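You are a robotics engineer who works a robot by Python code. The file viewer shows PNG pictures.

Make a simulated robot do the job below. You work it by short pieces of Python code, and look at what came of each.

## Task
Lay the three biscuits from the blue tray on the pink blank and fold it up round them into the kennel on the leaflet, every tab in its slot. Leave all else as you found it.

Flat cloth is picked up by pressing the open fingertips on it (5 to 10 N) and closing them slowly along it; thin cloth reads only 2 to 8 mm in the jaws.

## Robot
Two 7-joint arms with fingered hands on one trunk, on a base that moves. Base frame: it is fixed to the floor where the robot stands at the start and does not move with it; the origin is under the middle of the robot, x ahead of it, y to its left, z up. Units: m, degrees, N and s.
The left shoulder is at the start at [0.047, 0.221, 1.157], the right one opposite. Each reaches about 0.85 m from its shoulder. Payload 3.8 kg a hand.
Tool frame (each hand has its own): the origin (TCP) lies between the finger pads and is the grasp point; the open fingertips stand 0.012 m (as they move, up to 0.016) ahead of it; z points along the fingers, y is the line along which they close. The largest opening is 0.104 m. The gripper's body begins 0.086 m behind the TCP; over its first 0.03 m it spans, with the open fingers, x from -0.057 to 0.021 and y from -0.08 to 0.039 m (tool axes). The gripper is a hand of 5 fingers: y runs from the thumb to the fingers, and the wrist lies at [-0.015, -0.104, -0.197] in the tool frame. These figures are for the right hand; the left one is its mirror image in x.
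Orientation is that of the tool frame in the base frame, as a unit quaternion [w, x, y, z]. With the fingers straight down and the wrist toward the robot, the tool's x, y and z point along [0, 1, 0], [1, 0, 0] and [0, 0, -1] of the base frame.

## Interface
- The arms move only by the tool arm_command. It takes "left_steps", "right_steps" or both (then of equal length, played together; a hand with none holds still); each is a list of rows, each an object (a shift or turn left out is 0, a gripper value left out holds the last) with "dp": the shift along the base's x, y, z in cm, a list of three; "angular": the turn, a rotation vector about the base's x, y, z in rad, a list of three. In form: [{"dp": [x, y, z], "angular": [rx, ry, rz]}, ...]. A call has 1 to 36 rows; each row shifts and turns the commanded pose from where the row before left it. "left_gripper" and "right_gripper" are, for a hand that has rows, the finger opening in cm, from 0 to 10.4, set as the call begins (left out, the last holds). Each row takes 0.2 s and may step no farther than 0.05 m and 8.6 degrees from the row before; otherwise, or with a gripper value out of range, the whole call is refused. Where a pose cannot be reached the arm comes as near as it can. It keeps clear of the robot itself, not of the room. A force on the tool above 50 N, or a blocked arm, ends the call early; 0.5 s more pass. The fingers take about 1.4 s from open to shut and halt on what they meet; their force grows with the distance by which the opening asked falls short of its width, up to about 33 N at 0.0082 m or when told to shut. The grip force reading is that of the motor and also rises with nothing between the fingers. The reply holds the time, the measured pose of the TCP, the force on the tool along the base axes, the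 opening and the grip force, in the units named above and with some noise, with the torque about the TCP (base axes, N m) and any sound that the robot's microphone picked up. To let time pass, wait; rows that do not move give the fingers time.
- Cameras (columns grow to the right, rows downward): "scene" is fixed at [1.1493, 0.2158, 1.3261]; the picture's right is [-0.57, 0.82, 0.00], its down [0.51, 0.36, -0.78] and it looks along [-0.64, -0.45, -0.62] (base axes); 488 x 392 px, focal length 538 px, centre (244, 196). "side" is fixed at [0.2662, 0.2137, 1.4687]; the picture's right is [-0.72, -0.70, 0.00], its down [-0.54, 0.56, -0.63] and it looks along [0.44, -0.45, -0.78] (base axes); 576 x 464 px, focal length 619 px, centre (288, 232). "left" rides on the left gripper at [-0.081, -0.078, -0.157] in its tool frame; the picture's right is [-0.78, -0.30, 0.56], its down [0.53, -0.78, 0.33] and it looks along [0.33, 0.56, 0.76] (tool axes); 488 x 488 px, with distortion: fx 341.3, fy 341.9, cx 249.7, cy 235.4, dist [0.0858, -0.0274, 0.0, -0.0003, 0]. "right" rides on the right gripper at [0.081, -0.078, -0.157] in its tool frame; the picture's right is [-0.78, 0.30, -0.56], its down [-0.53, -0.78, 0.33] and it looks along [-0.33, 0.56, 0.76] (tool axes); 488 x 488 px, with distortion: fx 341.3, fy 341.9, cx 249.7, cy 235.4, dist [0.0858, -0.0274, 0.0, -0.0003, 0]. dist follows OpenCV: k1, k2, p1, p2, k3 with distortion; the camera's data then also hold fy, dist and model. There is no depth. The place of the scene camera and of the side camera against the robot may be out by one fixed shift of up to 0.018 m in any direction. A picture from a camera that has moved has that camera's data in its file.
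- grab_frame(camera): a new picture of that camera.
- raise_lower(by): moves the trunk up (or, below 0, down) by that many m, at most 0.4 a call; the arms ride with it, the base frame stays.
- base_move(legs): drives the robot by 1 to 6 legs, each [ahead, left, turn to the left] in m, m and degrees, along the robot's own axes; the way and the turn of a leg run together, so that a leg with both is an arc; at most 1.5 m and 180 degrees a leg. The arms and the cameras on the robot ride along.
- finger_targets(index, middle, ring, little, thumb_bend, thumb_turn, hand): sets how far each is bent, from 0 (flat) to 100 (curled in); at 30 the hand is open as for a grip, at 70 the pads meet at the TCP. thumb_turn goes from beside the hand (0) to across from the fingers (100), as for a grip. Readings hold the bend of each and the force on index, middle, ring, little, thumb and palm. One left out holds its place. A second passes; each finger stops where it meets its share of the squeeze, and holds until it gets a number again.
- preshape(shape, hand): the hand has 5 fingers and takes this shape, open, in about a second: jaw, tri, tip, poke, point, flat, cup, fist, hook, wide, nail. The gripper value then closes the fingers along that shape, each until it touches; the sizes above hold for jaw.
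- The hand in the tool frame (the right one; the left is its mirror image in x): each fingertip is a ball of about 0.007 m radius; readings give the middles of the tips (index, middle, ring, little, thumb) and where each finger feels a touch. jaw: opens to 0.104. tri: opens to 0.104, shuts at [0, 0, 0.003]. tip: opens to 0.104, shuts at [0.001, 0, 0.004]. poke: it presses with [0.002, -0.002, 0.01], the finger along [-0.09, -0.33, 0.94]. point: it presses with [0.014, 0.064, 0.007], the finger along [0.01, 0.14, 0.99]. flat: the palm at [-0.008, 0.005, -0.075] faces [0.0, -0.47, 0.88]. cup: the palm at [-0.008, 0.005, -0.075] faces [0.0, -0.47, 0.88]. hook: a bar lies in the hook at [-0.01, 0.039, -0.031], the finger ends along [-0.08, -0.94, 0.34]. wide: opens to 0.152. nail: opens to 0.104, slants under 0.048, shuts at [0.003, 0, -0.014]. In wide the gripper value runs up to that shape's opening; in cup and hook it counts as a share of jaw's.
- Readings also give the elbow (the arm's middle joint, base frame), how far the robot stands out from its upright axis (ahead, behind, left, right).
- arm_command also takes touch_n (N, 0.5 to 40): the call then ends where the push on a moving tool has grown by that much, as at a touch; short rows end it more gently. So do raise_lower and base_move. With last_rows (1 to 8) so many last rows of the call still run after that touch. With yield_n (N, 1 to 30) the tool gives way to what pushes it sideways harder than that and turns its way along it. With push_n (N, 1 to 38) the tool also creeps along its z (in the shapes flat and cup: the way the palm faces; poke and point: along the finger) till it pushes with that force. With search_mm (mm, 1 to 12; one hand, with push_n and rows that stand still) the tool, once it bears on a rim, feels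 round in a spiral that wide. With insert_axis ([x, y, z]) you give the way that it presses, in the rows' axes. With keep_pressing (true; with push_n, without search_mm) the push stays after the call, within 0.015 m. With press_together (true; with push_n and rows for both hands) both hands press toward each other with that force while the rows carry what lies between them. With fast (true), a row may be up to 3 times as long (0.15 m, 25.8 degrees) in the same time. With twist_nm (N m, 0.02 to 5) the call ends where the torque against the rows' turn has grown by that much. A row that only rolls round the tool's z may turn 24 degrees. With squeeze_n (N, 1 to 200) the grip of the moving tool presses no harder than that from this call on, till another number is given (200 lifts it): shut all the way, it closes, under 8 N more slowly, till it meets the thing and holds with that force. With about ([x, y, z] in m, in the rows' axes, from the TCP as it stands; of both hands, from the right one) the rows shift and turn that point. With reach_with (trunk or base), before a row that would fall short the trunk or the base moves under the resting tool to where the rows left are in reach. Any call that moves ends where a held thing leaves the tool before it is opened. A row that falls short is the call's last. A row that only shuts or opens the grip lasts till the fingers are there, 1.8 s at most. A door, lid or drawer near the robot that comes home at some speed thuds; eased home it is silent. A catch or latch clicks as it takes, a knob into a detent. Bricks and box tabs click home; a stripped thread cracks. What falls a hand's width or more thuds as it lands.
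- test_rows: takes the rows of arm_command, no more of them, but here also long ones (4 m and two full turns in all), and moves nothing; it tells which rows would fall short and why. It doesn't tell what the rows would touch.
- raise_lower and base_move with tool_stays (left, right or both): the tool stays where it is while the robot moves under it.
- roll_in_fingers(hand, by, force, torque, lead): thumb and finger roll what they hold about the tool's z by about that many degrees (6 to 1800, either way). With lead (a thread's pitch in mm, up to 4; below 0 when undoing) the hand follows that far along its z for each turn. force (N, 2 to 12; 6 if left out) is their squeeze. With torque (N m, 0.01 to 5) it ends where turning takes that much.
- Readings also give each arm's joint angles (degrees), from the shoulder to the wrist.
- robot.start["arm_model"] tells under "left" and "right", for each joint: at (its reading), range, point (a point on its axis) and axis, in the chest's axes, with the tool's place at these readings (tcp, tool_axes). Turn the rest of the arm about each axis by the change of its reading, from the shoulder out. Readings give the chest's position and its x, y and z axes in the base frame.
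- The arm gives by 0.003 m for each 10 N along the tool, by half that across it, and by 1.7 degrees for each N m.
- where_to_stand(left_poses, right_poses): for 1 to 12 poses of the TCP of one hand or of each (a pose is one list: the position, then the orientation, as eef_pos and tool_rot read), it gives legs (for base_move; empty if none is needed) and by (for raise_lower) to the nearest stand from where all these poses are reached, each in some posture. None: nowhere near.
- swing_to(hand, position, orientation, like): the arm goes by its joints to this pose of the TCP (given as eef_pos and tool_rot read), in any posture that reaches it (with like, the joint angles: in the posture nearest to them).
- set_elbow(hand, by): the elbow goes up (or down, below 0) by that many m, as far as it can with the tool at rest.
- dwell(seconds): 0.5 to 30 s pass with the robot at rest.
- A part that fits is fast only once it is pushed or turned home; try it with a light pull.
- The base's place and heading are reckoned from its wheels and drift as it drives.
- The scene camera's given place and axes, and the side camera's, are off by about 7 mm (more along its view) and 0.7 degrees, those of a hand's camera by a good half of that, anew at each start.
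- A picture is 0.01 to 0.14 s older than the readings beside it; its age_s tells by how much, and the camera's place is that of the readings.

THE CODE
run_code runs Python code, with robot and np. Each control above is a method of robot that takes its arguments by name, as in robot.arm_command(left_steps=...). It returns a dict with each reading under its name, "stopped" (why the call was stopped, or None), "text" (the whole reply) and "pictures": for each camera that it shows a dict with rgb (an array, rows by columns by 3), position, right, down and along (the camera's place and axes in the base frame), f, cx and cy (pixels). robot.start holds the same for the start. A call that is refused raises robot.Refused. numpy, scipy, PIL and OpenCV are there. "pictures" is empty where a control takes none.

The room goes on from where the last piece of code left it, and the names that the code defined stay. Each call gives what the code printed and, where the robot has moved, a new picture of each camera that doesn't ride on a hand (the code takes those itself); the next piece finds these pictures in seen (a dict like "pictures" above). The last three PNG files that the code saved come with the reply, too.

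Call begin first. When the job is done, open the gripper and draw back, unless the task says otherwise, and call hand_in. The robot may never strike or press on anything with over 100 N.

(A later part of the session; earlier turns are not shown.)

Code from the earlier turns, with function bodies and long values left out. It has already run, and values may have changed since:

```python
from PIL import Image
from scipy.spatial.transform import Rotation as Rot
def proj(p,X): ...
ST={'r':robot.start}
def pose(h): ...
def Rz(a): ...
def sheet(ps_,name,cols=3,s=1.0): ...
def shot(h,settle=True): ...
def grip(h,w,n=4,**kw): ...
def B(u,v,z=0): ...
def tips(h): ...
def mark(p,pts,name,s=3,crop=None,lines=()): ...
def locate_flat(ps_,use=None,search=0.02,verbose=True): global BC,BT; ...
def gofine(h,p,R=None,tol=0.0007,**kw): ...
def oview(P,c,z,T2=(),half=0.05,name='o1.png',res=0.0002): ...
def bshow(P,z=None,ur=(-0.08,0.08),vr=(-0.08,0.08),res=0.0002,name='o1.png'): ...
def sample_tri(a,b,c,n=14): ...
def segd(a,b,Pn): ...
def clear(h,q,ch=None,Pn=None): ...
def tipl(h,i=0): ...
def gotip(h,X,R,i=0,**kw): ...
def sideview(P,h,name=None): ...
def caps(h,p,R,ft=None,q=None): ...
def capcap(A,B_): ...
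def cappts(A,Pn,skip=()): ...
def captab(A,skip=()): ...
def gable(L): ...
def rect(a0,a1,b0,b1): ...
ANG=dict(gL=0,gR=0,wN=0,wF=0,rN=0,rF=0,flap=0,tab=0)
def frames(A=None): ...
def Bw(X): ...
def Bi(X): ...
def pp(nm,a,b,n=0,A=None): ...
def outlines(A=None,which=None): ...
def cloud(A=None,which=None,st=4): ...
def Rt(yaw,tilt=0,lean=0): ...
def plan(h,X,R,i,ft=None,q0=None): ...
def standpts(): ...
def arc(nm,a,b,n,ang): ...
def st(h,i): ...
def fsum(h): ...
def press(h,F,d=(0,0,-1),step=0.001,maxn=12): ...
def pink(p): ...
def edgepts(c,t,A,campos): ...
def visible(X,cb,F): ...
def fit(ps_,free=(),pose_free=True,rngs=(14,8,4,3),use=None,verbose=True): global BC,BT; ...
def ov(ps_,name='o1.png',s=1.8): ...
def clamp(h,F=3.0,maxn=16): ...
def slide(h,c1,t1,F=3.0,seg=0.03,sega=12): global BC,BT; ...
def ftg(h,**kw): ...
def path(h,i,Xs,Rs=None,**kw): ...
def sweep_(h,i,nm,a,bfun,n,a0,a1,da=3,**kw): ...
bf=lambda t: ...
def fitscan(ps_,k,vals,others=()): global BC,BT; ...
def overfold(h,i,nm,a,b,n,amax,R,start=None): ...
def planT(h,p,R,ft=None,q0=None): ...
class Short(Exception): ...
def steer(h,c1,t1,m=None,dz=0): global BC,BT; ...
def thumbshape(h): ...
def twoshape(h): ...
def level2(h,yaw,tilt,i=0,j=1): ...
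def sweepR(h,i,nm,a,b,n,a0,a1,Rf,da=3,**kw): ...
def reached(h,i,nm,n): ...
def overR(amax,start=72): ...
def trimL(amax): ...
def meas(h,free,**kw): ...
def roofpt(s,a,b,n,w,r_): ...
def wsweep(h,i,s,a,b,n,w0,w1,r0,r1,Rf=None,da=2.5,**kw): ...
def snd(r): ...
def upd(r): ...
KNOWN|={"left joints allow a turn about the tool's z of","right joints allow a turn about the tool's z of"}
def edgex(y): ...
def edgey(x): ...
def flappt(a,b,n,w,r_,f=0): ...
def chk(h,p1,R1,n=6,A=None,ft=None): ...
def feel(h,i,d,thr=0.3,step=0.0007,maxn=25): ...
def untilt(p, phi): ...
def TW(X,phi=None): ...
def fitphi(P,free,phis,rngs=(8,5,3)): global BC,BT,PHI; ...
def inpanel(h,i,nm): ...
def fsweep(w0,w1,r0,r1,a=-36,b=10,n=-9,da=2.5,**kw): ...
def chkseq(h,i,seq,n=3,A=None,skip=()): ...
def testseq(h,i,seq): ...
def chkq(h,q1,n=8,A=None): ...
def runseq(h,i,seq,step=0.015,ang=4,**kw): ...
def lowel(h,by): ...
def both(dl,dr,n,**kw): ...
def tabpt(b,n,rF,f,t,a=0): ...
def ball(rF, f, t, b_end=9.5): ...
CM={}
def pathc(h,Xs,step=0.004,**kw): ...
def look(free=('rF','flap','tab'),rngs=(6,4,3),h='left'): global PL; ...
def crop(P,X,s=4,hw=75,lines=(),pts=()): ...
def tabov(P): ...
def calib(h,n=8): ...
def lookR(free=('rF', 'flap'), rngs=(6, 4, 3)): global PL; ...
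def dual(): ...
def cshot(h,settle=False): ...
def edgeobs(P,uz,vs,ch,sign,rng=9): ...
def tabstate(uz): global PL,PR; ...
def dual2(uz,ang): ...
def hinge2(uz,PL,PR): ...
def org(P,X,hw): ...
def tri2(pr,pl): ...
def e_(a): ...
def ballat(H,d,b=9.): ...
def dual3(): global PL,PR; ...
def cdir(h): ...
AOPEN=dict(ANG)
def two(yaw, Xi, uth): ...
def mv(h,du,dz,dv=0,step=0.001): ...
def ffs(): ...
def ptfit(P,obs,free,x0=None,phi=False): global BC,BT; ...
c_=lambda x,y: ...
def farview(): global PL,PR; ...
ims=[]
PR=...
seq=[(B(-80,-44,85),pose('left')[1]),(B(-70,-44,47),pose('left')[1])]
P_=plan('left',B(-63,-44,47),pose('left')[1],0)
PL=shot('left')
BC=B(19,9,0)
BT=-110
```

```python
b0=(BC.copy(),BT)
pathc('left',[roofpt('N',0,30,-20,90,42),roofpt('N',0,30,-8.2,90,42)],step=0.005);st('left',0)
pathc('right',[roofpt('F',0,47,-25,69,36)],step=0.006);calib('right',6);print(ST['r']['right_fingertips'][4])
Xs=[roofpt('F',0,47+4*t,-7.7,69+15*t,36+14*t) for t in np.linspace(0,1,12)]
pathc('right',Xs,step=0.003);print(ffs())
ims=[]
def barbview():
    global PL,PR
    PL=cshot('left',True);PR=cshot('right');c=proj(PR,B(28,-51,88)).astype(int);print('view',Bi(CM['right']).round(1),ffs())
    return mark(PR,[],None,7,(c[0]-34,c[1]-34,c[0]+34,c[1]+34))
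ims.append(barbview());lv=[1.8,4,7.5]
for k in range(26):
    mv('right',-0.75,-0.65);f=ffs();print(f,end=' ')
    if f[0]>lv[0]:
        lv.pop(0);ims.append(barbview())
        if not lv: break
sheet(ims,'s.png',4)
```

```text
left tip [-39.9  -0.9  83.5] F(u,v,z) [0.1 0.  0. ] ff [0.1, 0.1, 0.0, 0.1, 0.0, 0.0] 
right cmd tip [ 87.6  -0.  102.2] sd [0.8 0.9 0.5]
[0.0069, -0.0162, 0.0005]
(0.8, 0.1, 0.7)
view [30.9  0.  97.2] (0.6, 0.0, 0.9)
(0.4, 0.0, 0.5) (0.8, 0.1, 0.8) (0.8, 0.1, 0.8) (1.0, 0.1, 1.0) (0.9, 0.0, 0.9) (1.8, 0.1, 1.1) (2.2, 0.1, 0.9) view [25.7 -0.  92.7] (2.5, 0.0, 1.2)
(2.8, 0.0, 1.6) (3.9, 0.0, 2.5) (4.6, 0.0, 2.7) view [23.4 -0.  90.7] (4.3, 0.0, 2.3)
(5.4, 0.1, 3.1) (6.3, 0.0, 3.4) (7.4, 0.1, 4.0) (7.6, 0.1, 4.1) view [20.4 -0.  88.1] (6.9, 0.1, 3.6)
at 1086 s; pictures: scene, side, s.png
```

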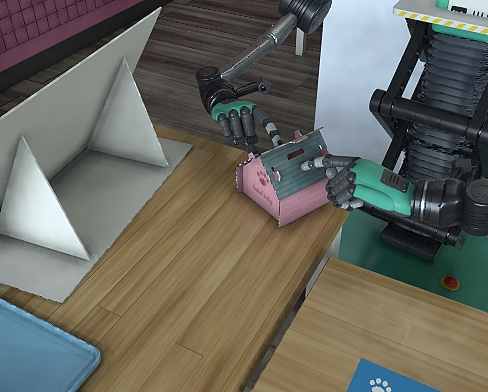

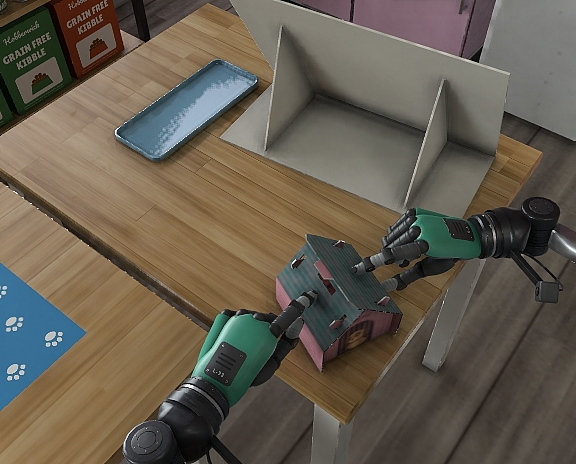

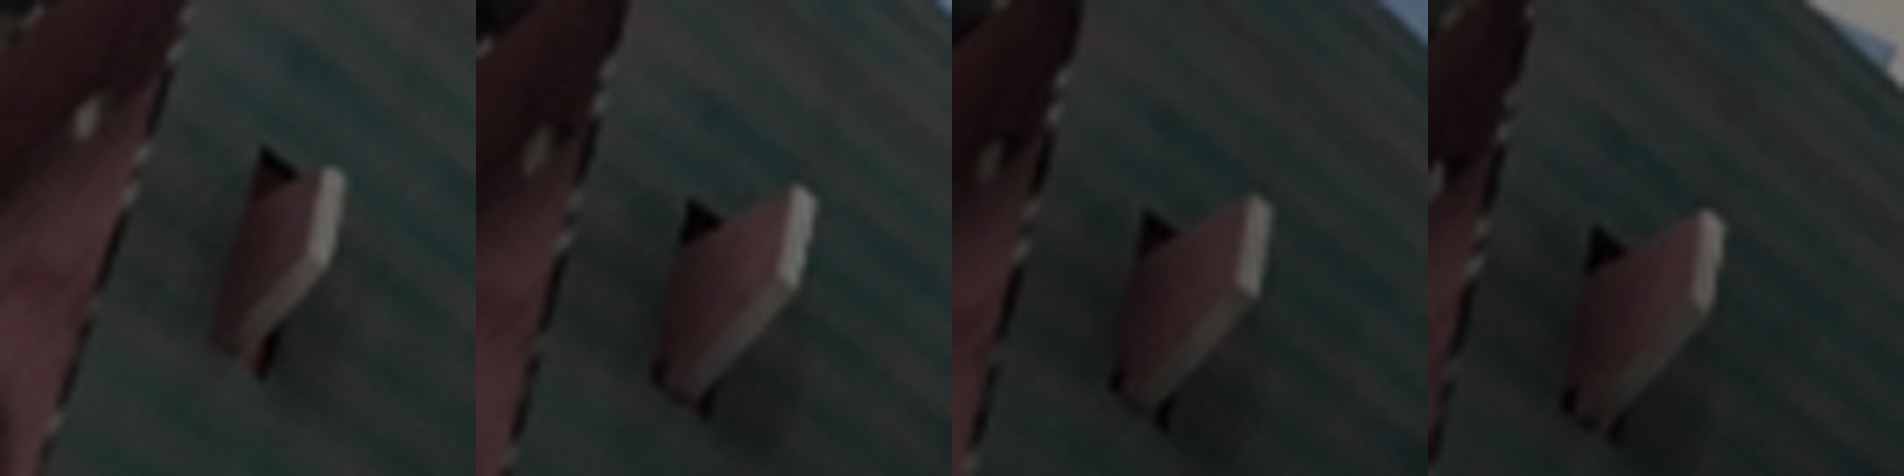

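```python
BC,BT=b0[0].copy(),b0[1];BC=B(-5,0,0);ANG.update(wF=87,rF=50,wN=90,rN=45.5,flap=6,tab=34)
fit([PL],['wF','rF'],rngs=(8,6,4,3))
im=mark(PL,[],None,5,(250,90,470,350),outlines());im0=mark(PL,[],None,5,(250,90,470,350))
Image.fromarray(np.hstack([im0,im])).resize((1980,1170)).save('o1.png')
```

```text
fit [ 0.5137 -0.1382] -108.71 {'wF': (87.7, 2, 2), 'rF': (49.8, 21, 22)} inl 102 / 119
at 1086 s; pictures: o1.png
```

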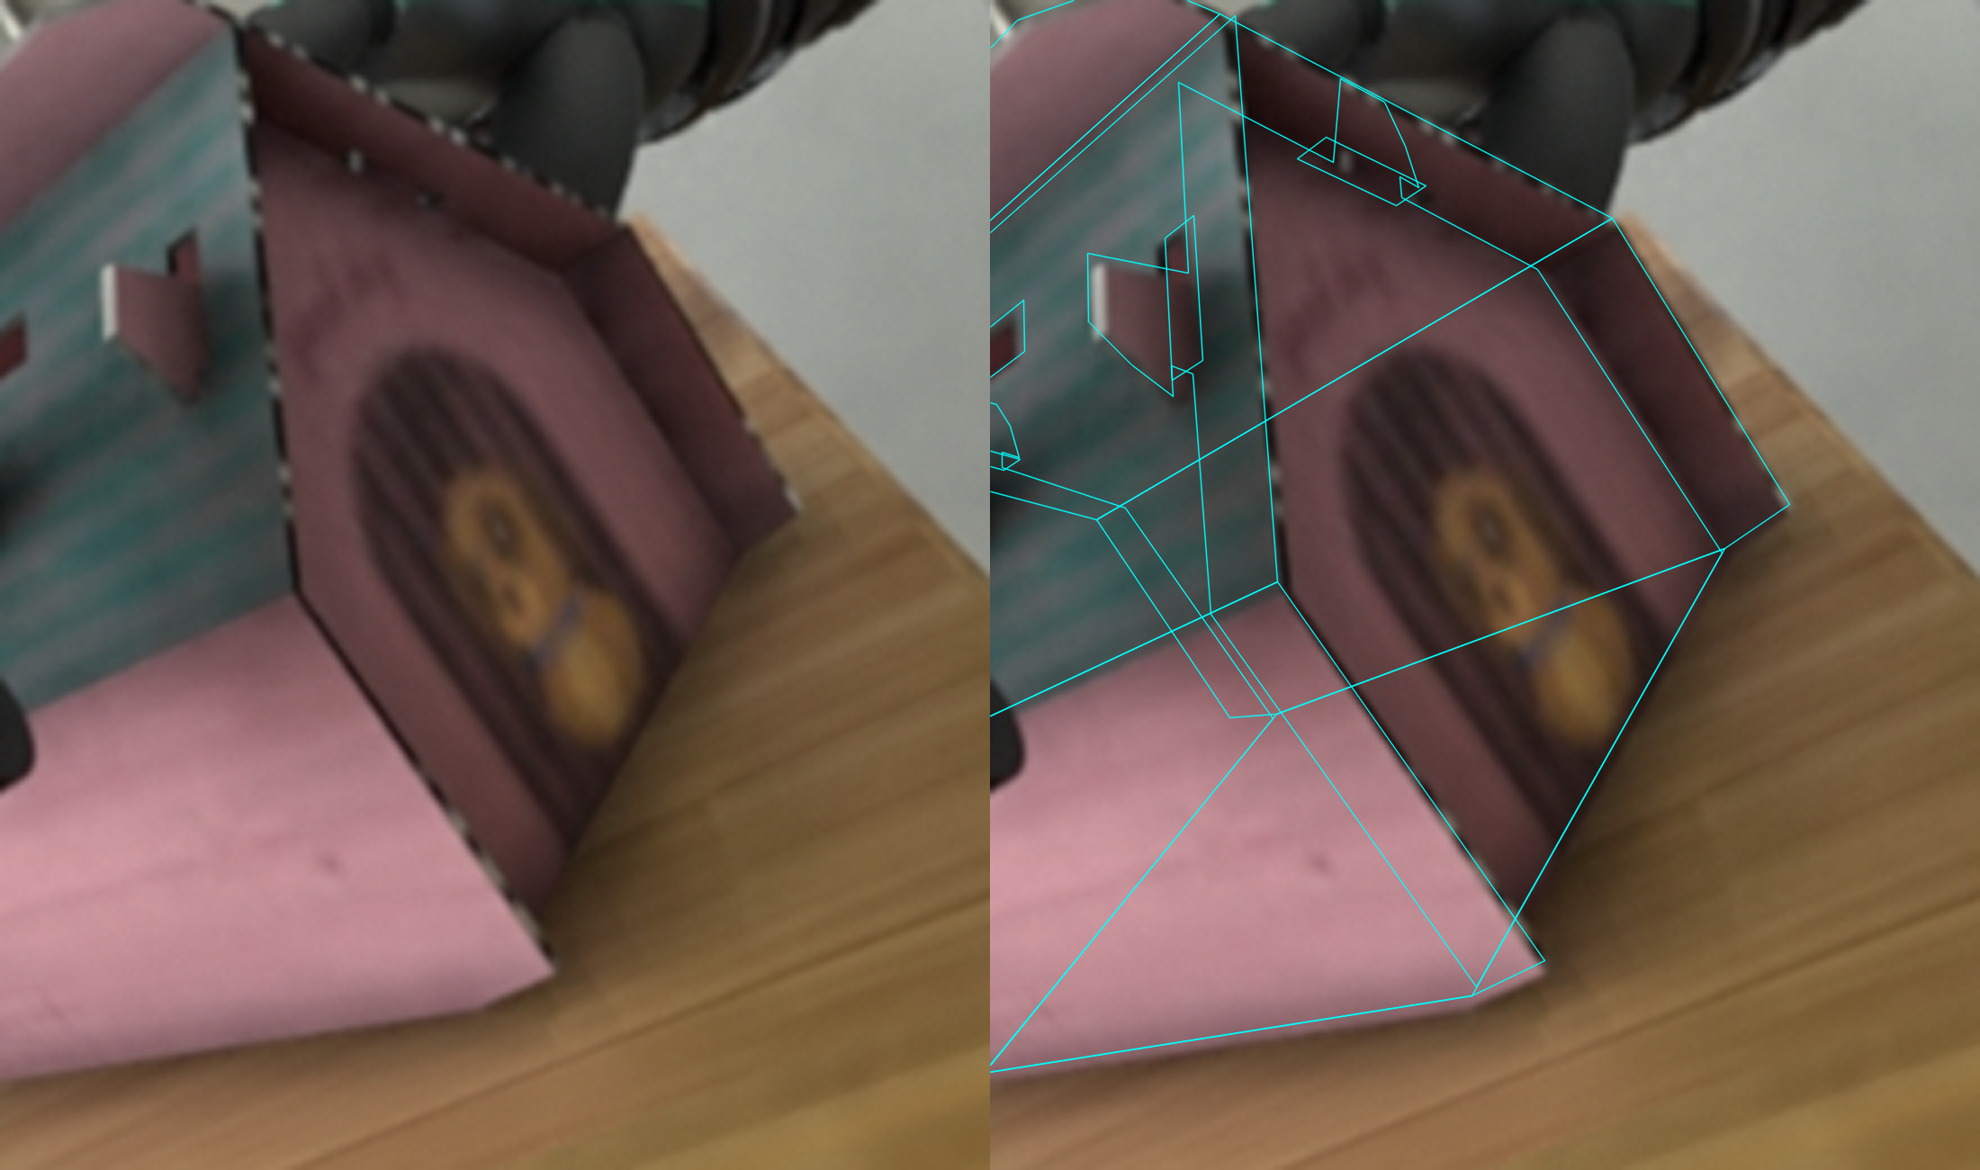

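```python
ims=[]
def barbview():
    global PL,PR
    PL=cshot('left',True);PR=cshot('right');c=proj(PR,B(30,-51,88)).astype(int);print('view',Bi(CM['right']).round(1),ffs())
    return np.vstack([mark(PR,[],None,7,(c[0]-34,c[1]-34,c[0]+34,c[1]+34)),mark(PL,[],None,5,(310,85,405,180))[:,np.r_[0:475,474]]])
ims.append(barbview())
for k in range(18):
    f=ffs();c=0.4 if f[0]<4 else (-0.4 if f[0]>6.5 else 0)
    mv('right',-0.72-c*0.7,0.7-c*0.7);f=ffs();print(f,end=' ')
    if k in (3,7) or f[1]>2: ims.append(barbview())
    if f[1]>2: break
sheet(ims,'s.png',4)
```

```text
view [24.9 -2.5 88.1] (7.4, 0.1, 4.1)
(7.5, 0.1, 5.0) (6.9, 0.0, 4.6) (5.8, 0.0, 4.1) (5.1, 0.1, 3.4) view [22.9 -2.5 91.8] (5.3, 0.0, 3.5)
(3.8, 0.1, 3.8) (5.5, 0.0, 4.5) (5.4, 0.1, 4.6) (5.2, 0.0, 4.1) view [19.7 -2.5 94.3] (5.2, 0.1, 4.6)
(4.8, 0.0, 5.1) (4.5, 0.0, 3.9) (4.8, 0.0, 4.9) (4.7, 0.0, 4.8) (5.0, 0.0, 5.5) (4.8, 0.0, 4.9) (3.8, 0.1, 4.6) (4.4, 0.8, 5.2) (2.3, 3.9, 5.3) view [ 13.   -2.5 100.3] (2.4, 4.0, 5.4)
at 1100 s; pictures: scene, side, s.png
```

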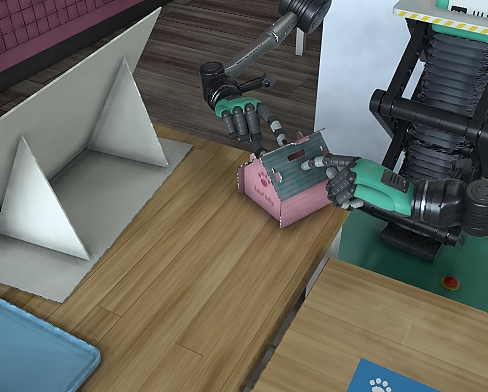

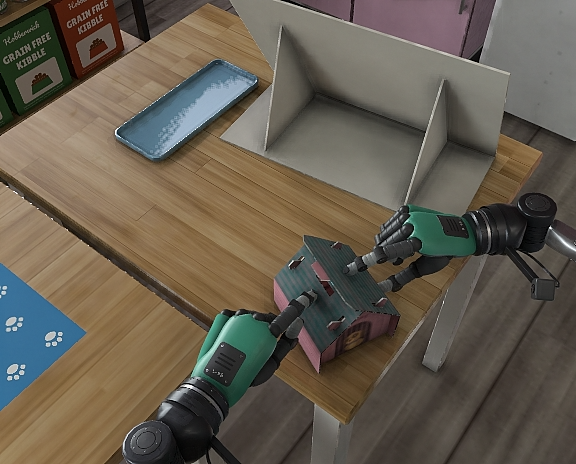

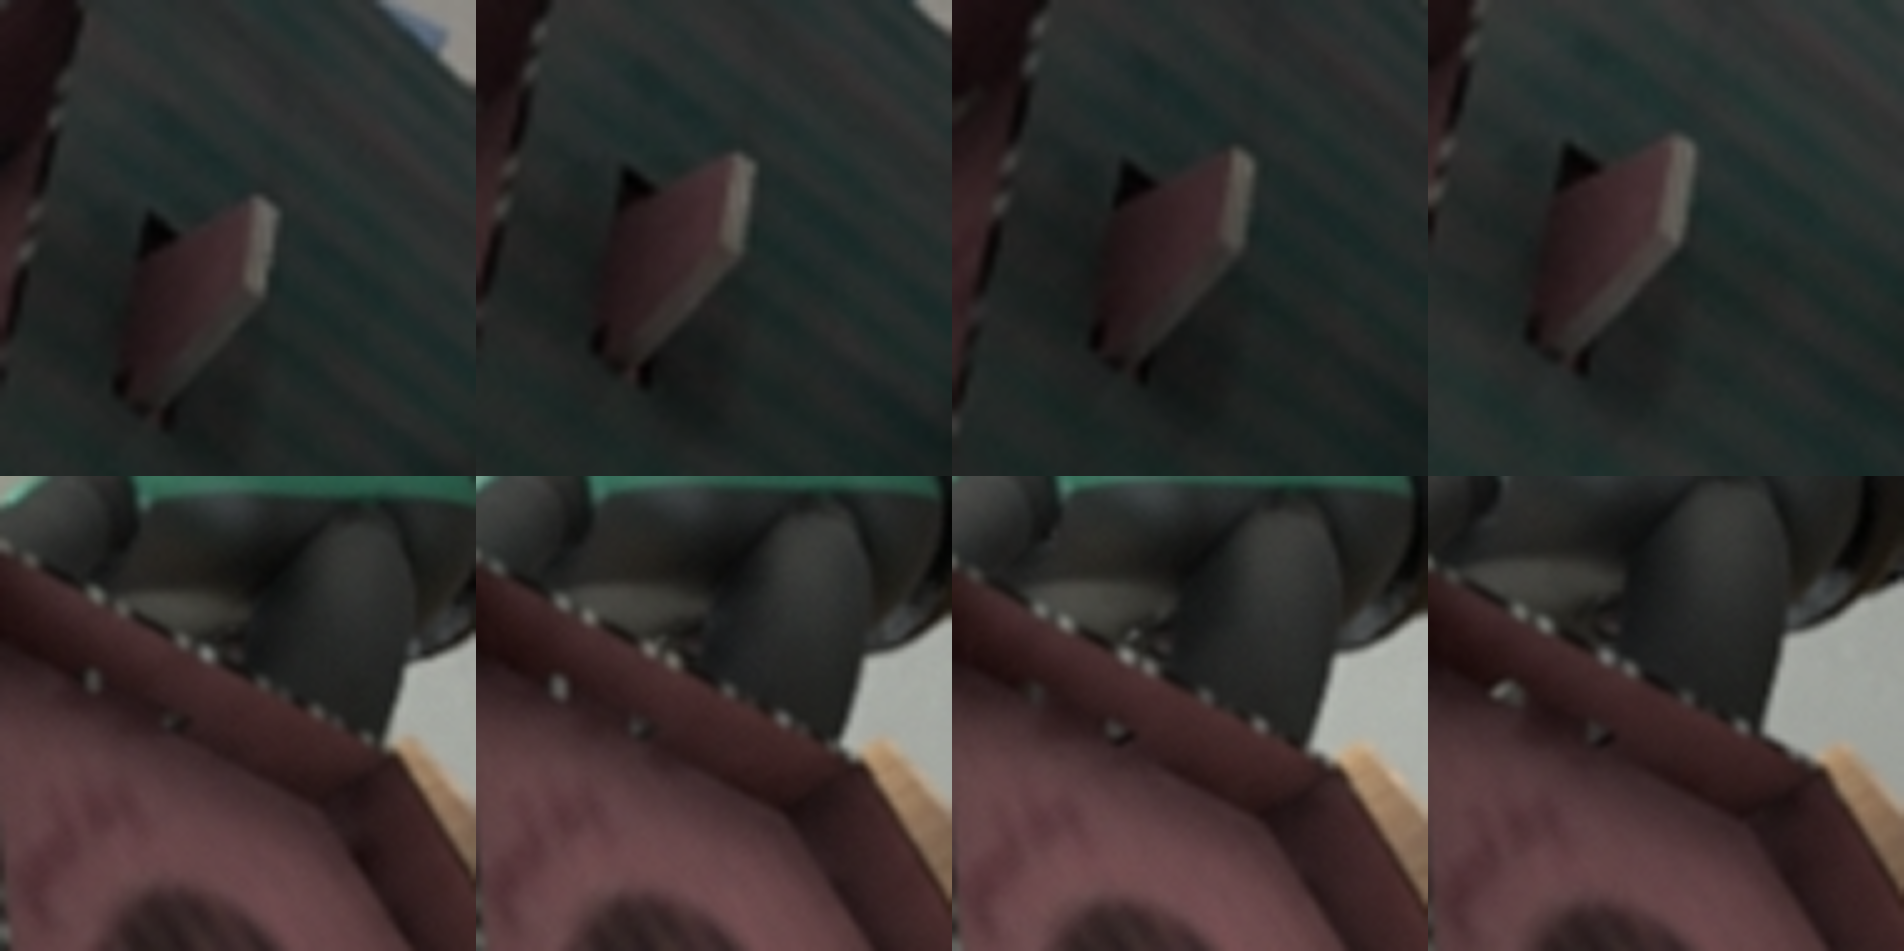

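```python
def seat(w):
    # roof angle at which the far roof lies on the apex
    h=np.array([55+55.5*np.cos(np.radians(w)),55.5*np.sin(np.radians(w))]);d=np.array([0,109.3])-h
    return np.degrees(np.arctan2(d[1],d[0]))-w
obs=np.array([(139,142),(97,335),(160,378),(252,138),(247,238),(137,358)])/7.
for w in (82,84,86,88,90):
  for g in (88.5,89.6,90.7):
    A={'wF':w,'rF':seat(w),'gR':g}
    X=[pp('rF',-52.8,52.5,-0.7,A),pp('rF',-52.8,31.5,-0.7,A),pp('rF',-47.3,31.5,-0.7,A),pp('gR',35,96.5,0,A),pp('gR',42,90,0,A),pp('gR',37,77,0,A)]
    uv=proj(PR,Bw(X));e=uv-obs;e-=e[:3].mean(0);print(w,g,round(seat(w),1),e.round(1).tolist())
Image.fromarray(np.hstack([mark(PR,[],None,12,(175,155,255,235)),mark(PL,[],None,12,(245,125,325,205))])).save('o1.png')
```

```text
82 88.5 57.1 [[-0.9, -1.2], [0.8, 1.0], [0.1, 0.2], [-1.3, -6.1], [-2.2, -6.3], [-4.4, -4.3]]
82 89.6 57.1 [[-0.9, -1.2], [0.8, 1.0], [0.1, 0.2], [1.4, -4.1], [0.4, -4.5], [-2.1, -2.9]]
82 90.7 57.1 [[-0.9, -1.2], [0.8, 1.0], [0.1, 0.2], [4.0, -2.1], [2.9, -2.6], [0.1, -1.4]]
84 88.5 54.3 [[-0.7, -1.1], [0.7, 1.0], [-0.0, 0.2], [-0.8, -4.3], [-1.8, -4.5], [-4.0, -2.5]]
84 89.6 54.3 [[-0.7, -1.1], [0.7, 1.0], [-0.0, 0.2], [1.8, -2.3], [0.8, -2.7], [-1.7, -1.1]]
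84 90.7 54.3 [[-0.7, -1.1], [0.7, 1.0], [-0.0, 0.2], [4.4, -0.3], [3.3, -0.8], [0.5, 0.4]]
86 88.5 51.5 [[-0.4, -1.1], [0.6, 0.9], [-0.2, 0.2], [-0.4, -2.6], [-1.3, -2.8], [-3.5, -0.8]]
86 89.6 51.5 [[-0.4, -1.1], [0.6, 0.9], [-0.2, 0.2], [2.3, -0.6], [1.3, -1.0], [-1.3, 0.6]]
86 90.7 51.5 [[-0.4, -1.1], [0.6, 0.9], [-0.2, 0.2], [4.9, 1.4], [3.8, 0.9], [0.9, 2.1]]
88 88.5 48.6 [[-0.1, -1.1], [0.5, 0.9], [-0.4, 0.2], [0.0, -0.9], [-0.9, -1.2], [-3.1, 0.8]]
88 89.6 48.6 [[-0.1, -1.1], [0.5, 0.9], [-0.4, 0.2], [2.7, 1.0], [1.7, 0.6], [-0.8, 2.3]]
88 90.7 48.6 [[-0.1, -1.1], [0.5, 0.9], [-0.4, 0.2], [5.3, 3.0], [4.2, 2.5], [1.4, 3.7]]
90 88.5 45.6 [[0.2, -1.1], [0.4, 0.9], [-0.5, 0.2], [0.5, 0.6], [-0.4, 0.3], [-2.6, 2.3]]
90 89.6 45.6 [[0.2, -1.1], [0.4, 0.9], [-0.5, 0.2], [3.2, 2.5], [2.2, 2.1], [-0.4, 3.8]]
90 90.7 45.6 [[0.2, -1.1], [0.4, 0.9], [-0.5, 0.2], [5.8, 4.5], [4.7, 4.0], [1.8, 5.2]]
at 1100 s; pictures: o1.png
```

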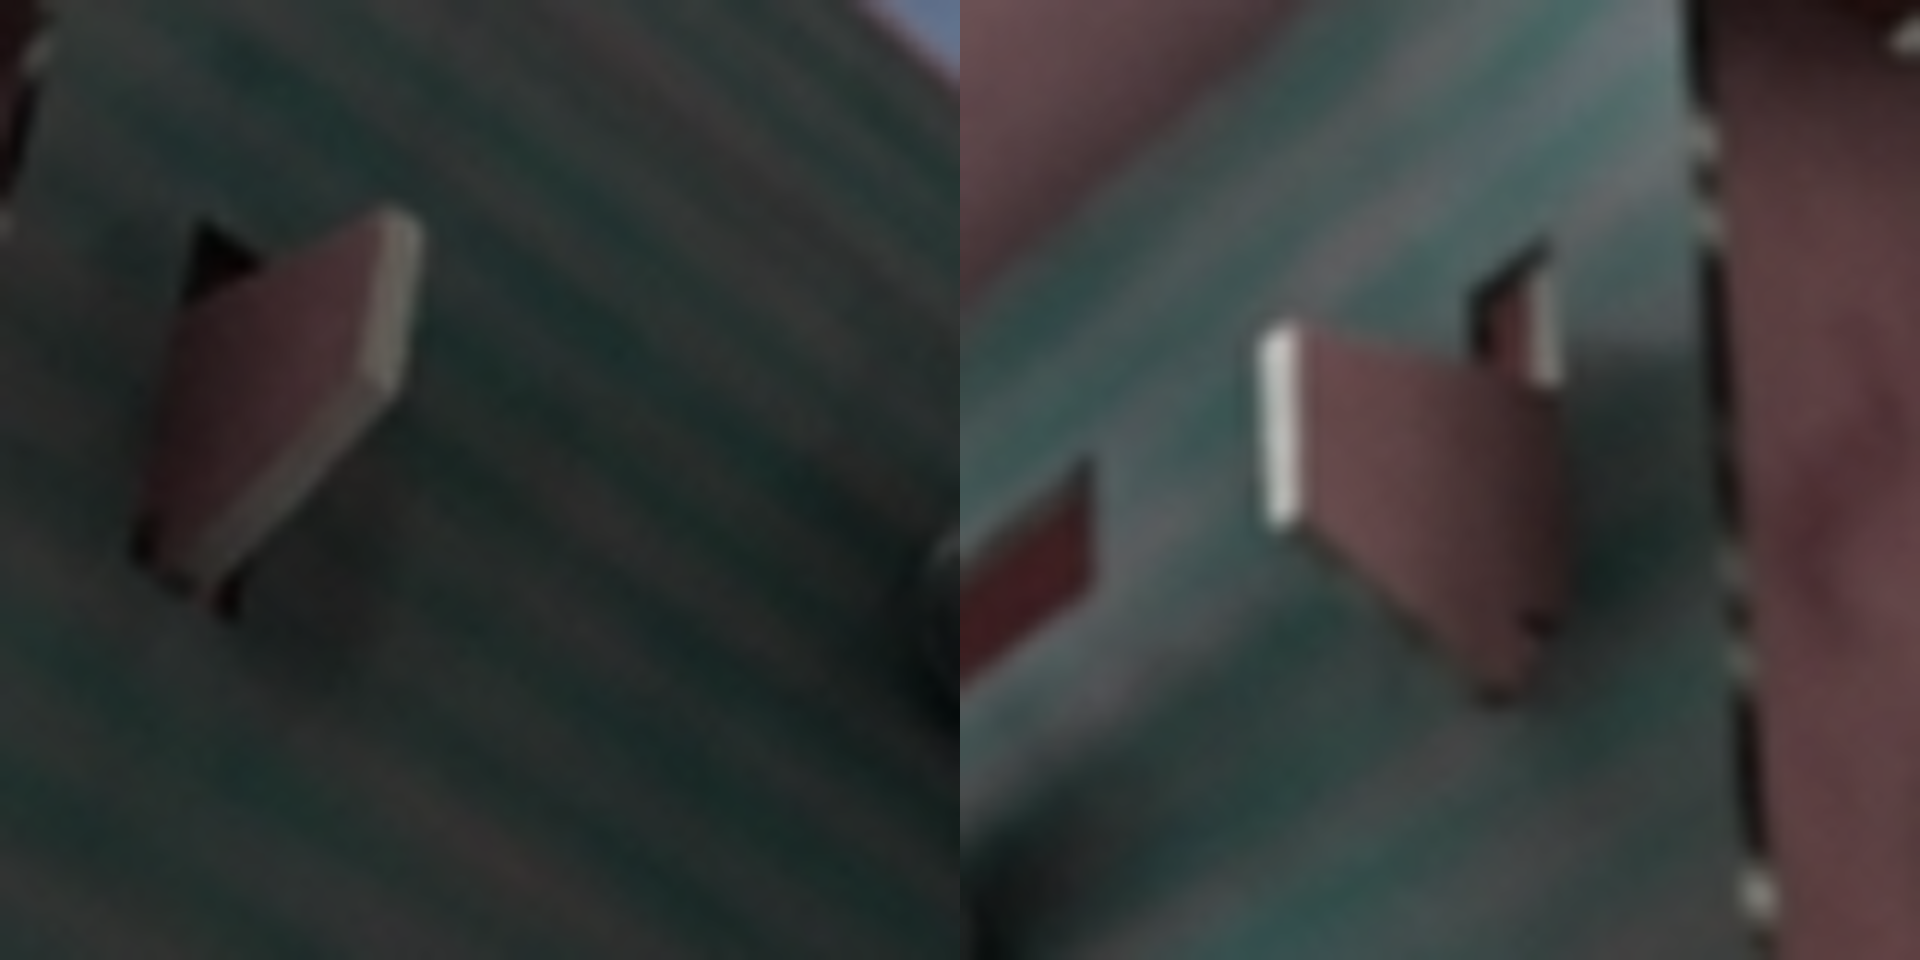

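```python
def rotabout(h,i,deg,n=1):
    # turn about the blank's v axis through fingertip i (positive: top moves toward +u)
    ax=Rz(BT)@np.array([0,1.,0]);p,R=pose(h);off=R@tipl(h,i);rv=ax*np.radians(deg/n)
    r=upd(robot.arm_command(**{h+'_steps':[{'dp':[0,0,0],'angular':[float(t) for t in rv]}]*n},about=[float(t) for t in off]))
    piv=CM[h]+R@(tipl(h,i)-tipl(h,0));CM[h]=piv+Rot.from_rotvec(rv*n).as_matrix()@(CM[h]-piv) if not r.get('stopped') else tips(h)[0]
    return r
KNOWN|={'stopped in row %d (right hand)'%k for k in range(1,9)}
ims=[]
mv('right',0.8,-0.6);print(ffs())
for k in range(8):
    rotabout('right',4,1.0);f=ffs();print(f,end=' ')
    if f[1]>2.5: mv('right',0.8,0)
ims.append(barbview())
for k in range(9):
    mv('right',1.0,0);print(ffs(),end=' ')
    if k in (2,5,8): ims.append(barbview())
sheet(ims,'s.png',4)
```

```text
(2.6, 3.8, 6.2)
(1.3, 2.8, 4.8) (0.3, 1.6, 2.4) (0.0, 1.7, 2.0) (0.0, 1.3, 1.8) (0.0, 1.8, 2.1) (0.0, 1.6, 2.3) (0.1, 1.9, 2.5) (0.1, 2.6, 2.5) view [ 25.6   0.2 104.2] (0.0, 1.6, 2.1)
(0.2, 0.5, 1.6) (0.3, 0.0, 1.4) (0.0, 0.1, 1.4) view [ 28.6   0.2 104.2] (0.1, 0.0, 1.2)
(0.2, 0.0, 0.8) (0.1, 0.0, 0.9) (0.2, 0.1, 0.8) view [ 31.6   0.2 104.2] (0.2, 0.1, 0.8)
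(0.0, 0.0, 0.7) (0.2, 0.0, 0.6) (0.1, 0.0, 0.8) view [ 34.6   0.2 104.2] (0.2, 0.0, 0.9)
at 1116 s; pictures: scene, side, s.png
```

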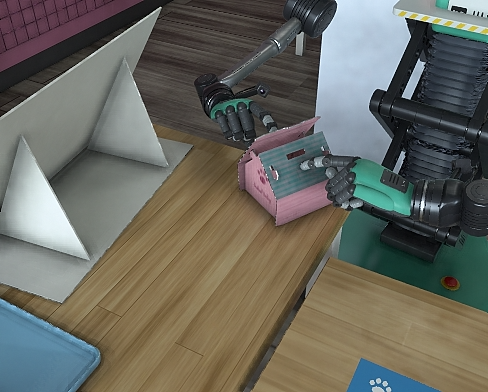

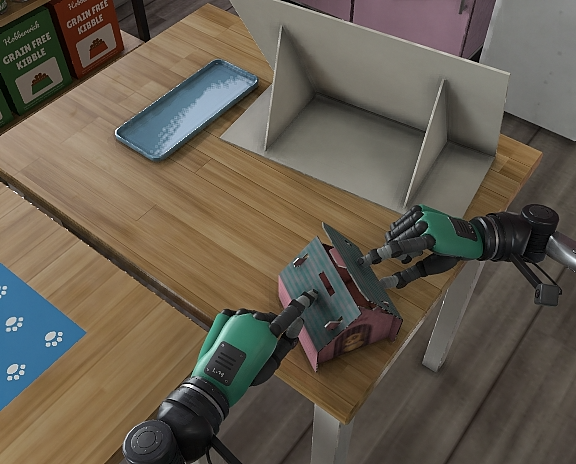

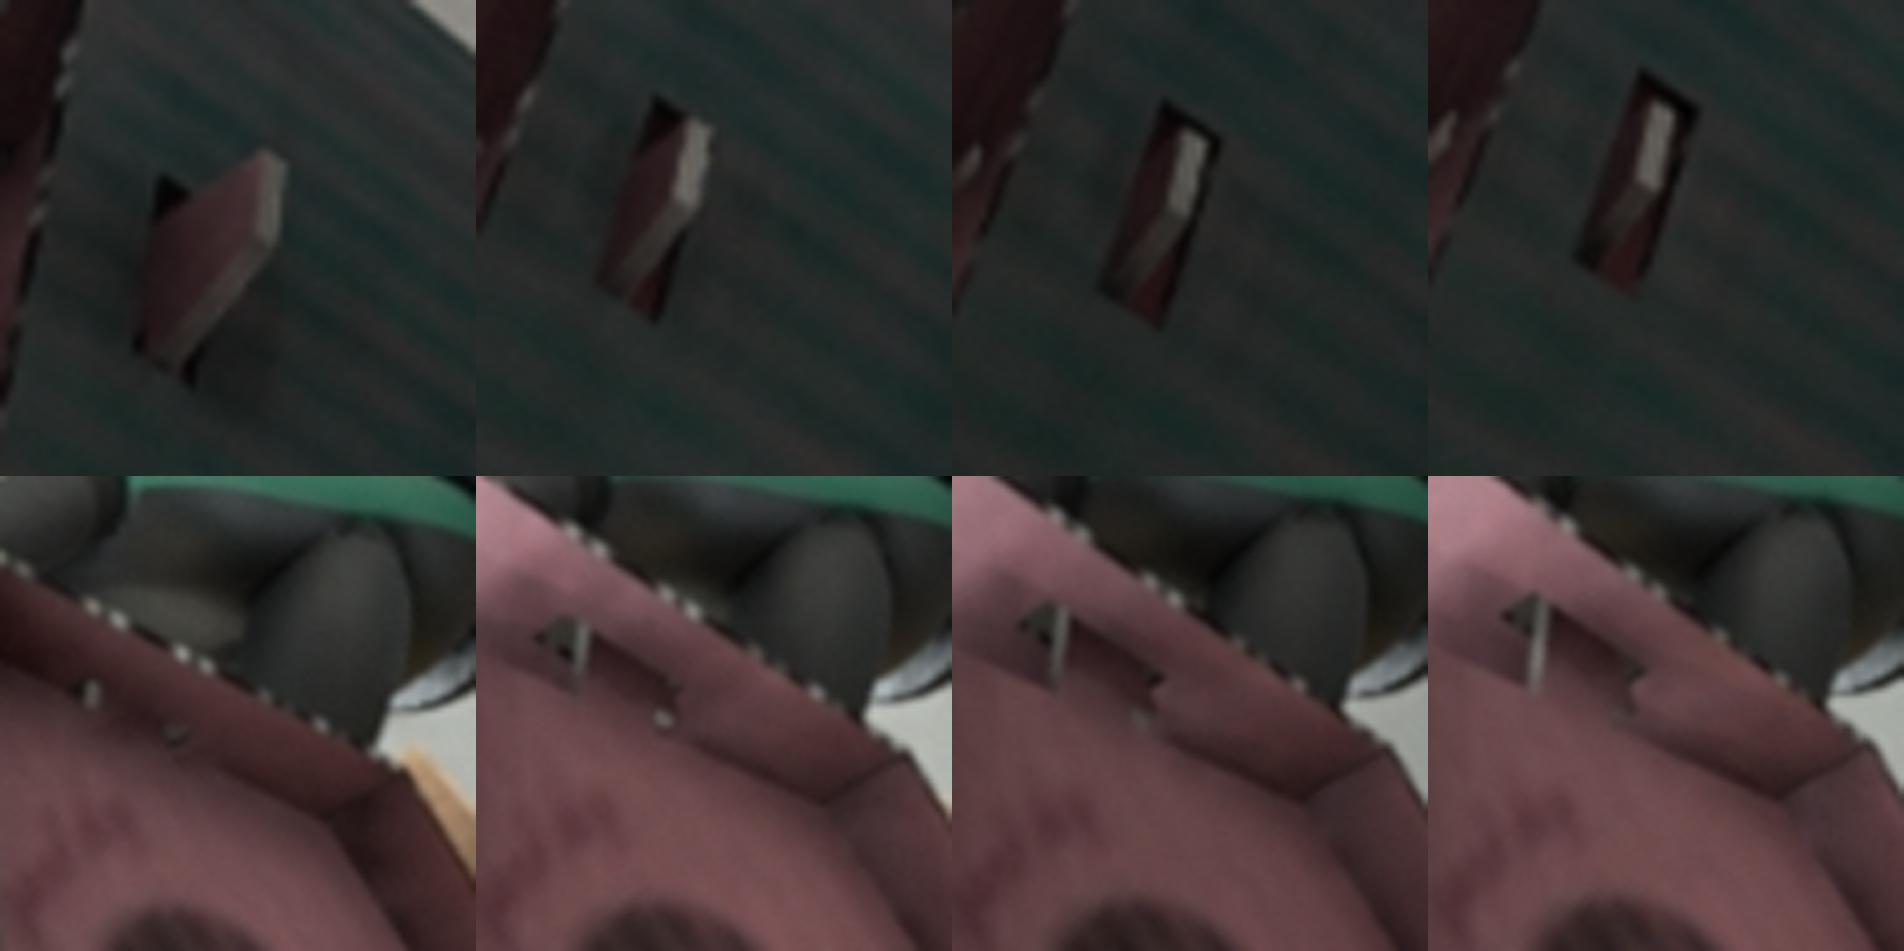

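```python
rotabout('right',0,-14,7);print(ffs(),Bi(tips('right')[[0,4]]).round(1))
PL=cshot('left',True);ANG.update(wF=83,rF=42,rN=44);fit([PL],['wF','rF'],rngs=(8,6,4,3));calib('right',6)
print(inpanel('right',0,'rF'))
w,r_=ANG['wF'],ANG['rF']
pathc('right',[roofpt('F',0,67,-7.7,w,r_),roofpt('F',0,67,-7.7,83,50)],step=0.002);print(ffs(),Bi(tips('right')[[0,4]]).round(1))
ims=[];lv=[2,5,8,11]
for k in range(28):
    mv('right',-0.68,-0.73);f=ffs();print(f,end=' ')
    if f[0]>lv[0]:
        lv.pop(0);ims.append(barbview())
        if not lv: break
sheet(ims,'s.png',4)
```

```text
(0.2, 0.1, 0.6) [[ 33.6   0.3 107. ]
 [ 84.9  -6.1  53. ]]
fit [ 0.5105 -0.137 ] -114.24 {'wF': (87.2, 6, 11), 'rF': (36.8, 28, 36)} inl 128 / 158
right cmd tip [ 33.8   6.9 106. ] sd [0.8 0.6 0.6]
[ 7.7 55.  -7.4]
(0.5, 0.1, 0.1) [[ 22.1   0.3 108.5]
 [ 73.8  -1.2  54.5]]
(0.5, 0.0, 0.1) (0.4, 0.0, 0.1) (0.6, 0.1, 0.2) (0.6, 0.0, 0.4) (0.6, 0.1, 0.5) (1.6, 0.0, 0.9) (2.9, 0.0, 1.4) view [ 16.9   0.  104.2] (2.9, 0.0, 1.4)
(3.0, 0.0, 1.5) (3.7, 0.1, 2.2) (3.9, 0.0, 2.6) (4.7, 0.1, 2.7) (5.2, 0.1, 2.4) view [ 13.5   0.  100.6] (5.1, 0.0, 2.9)
(5.9, 0.1, 3.3) (7.1, 0.0, 3.6) (7.0, 0.1, 3.7) (8.5, 0.0, 4.0) view [10.8  0.  97.7] (8.4, 0.0, 4.9)
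(8.2, 0.0, 4.5) (9.0, 0.1, 4.7) (9.1, 0.0, 5.0) (9.7, 0.0, 6.1) (10.1, 0.0, 6.8) (10.4, 0.1, 7.2) (11.0, 0.0, 7.3) (11.2, 0.1, 8.0) view [ 5.4  0.  91.8] (10.7, 0.0, 7.9)
at 1140 s; pictures: scene, side, s.png
```

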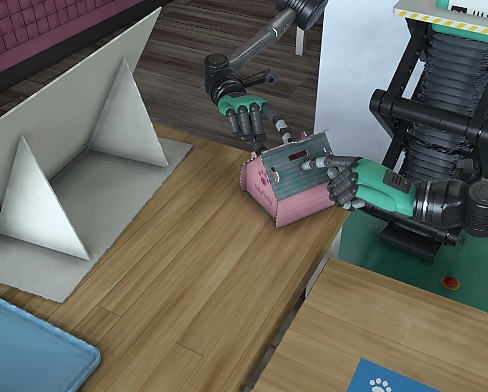

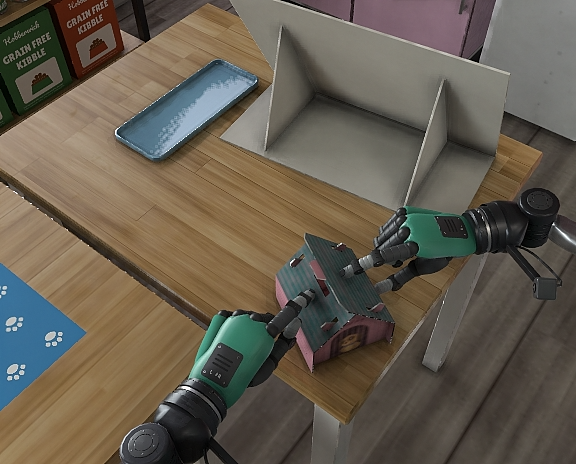

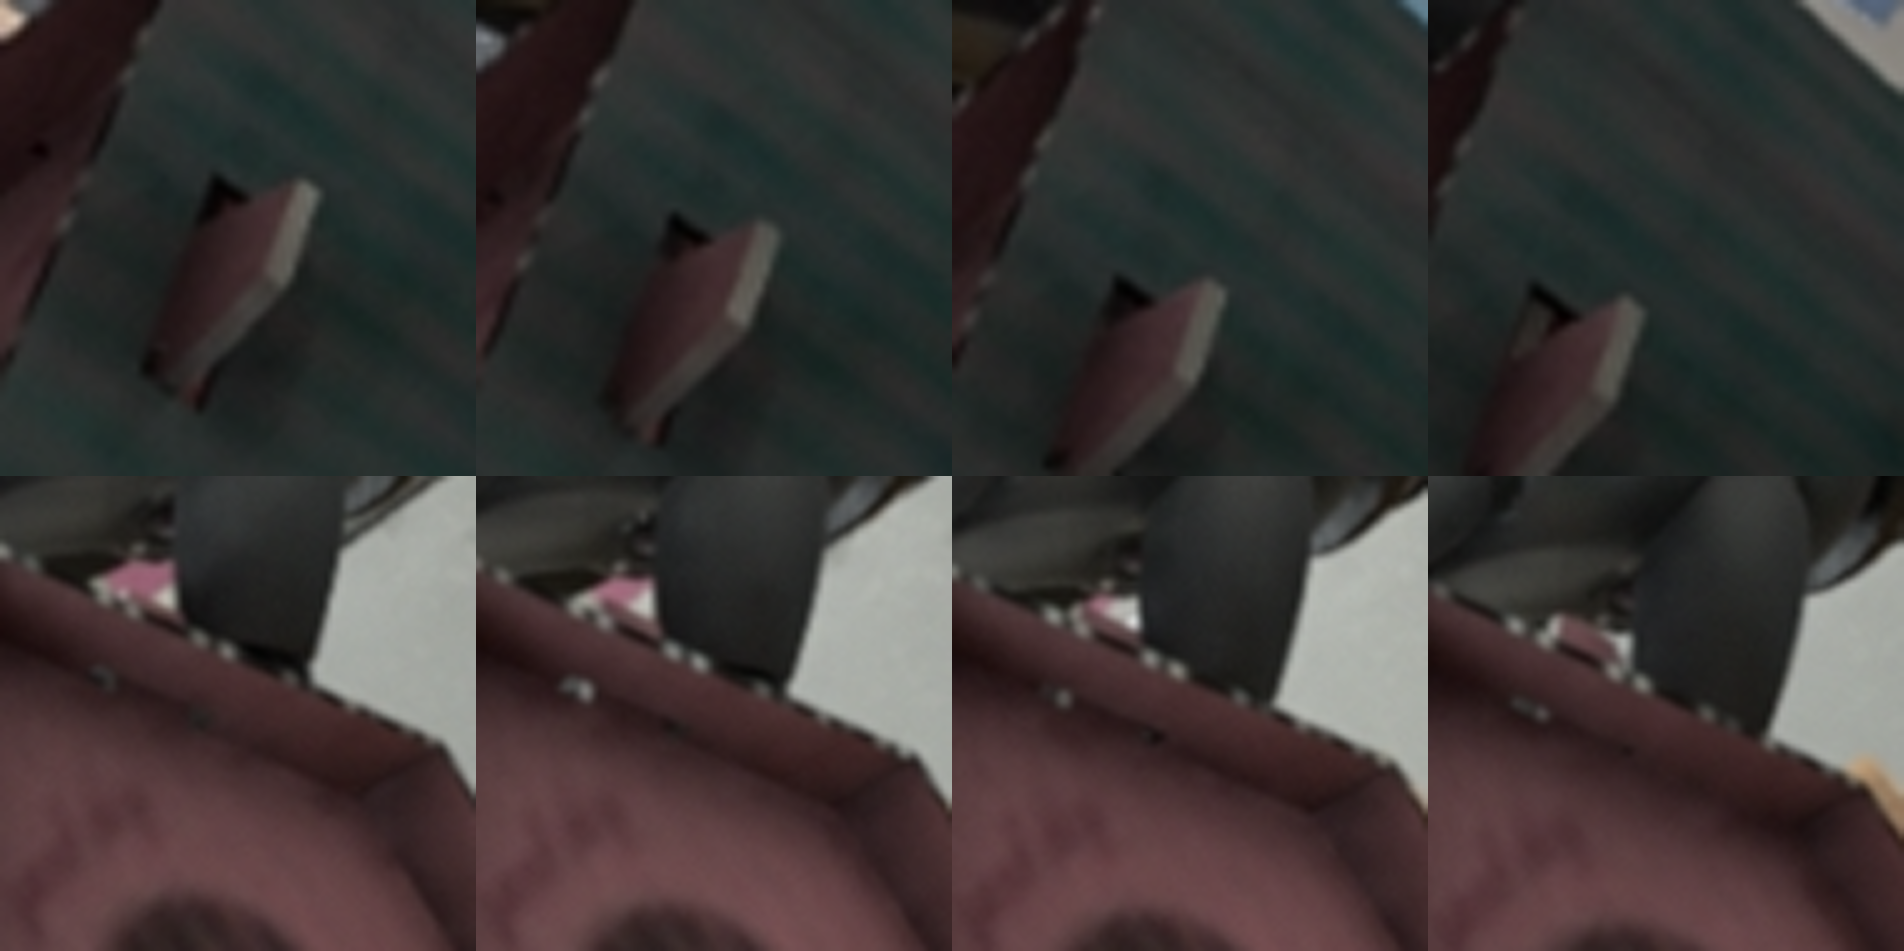

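```python
print(ST['r']['right_fingertips'][0],ST['r']['right_bend'],Bi(tips('right')[[0,4]]).round(1),Bi(tips('left')[0]).round(1))
im1=mark(PR,[],None,9,(135,160,235,260))
for k in range(20):
    mv('right',0.68,0.73);f=ffs();print(f,end=' ')
    if f[0]<3.2: break
barbview();im2=mark(PR,[],None,9,(135,150,235,250))
print(ST['r']['right_fingertips'][0],ST['r']['right_bend'],Bi(tips('right')[[0,4]]).round(1),Bi(tips('left')[0]).round(1))
sheet([im1,im2],'s.png',2)
```

```text
[0.0163, 0.0704, -0.0044] [24.0, 100.0, 100.0, 100.0, 44.0, 100.0] [[  5.9   0.1 106.5]
 [ 61.    0.3  40.6]] [-38.9  -1.5  86.9]
(10.0, 0.0, 7.8) (8.0, 0.1, 6.7) (7.3, 0.0, 7.8) (6.1, 0.0, 6.8) (4.0, 0.0, 4.2) (4.2, 0.0, 4.4) (3.3, 0.0, 4.2) (2.6, 0.1, 4.2) view [10.8  0.  97.7] (2.5, 0.0, 3.9)
[0.0171, 0.0687, -0.0036] [24.0, 100.0, 100.0, 100.0, 44.0, 100.0] [[  7.2  -0.9 105.9]
 [ 63.    0.1  44.6]] [-38.3  -1.3  87. ]
at 1145 s; pictures: scene, side, s.png
```

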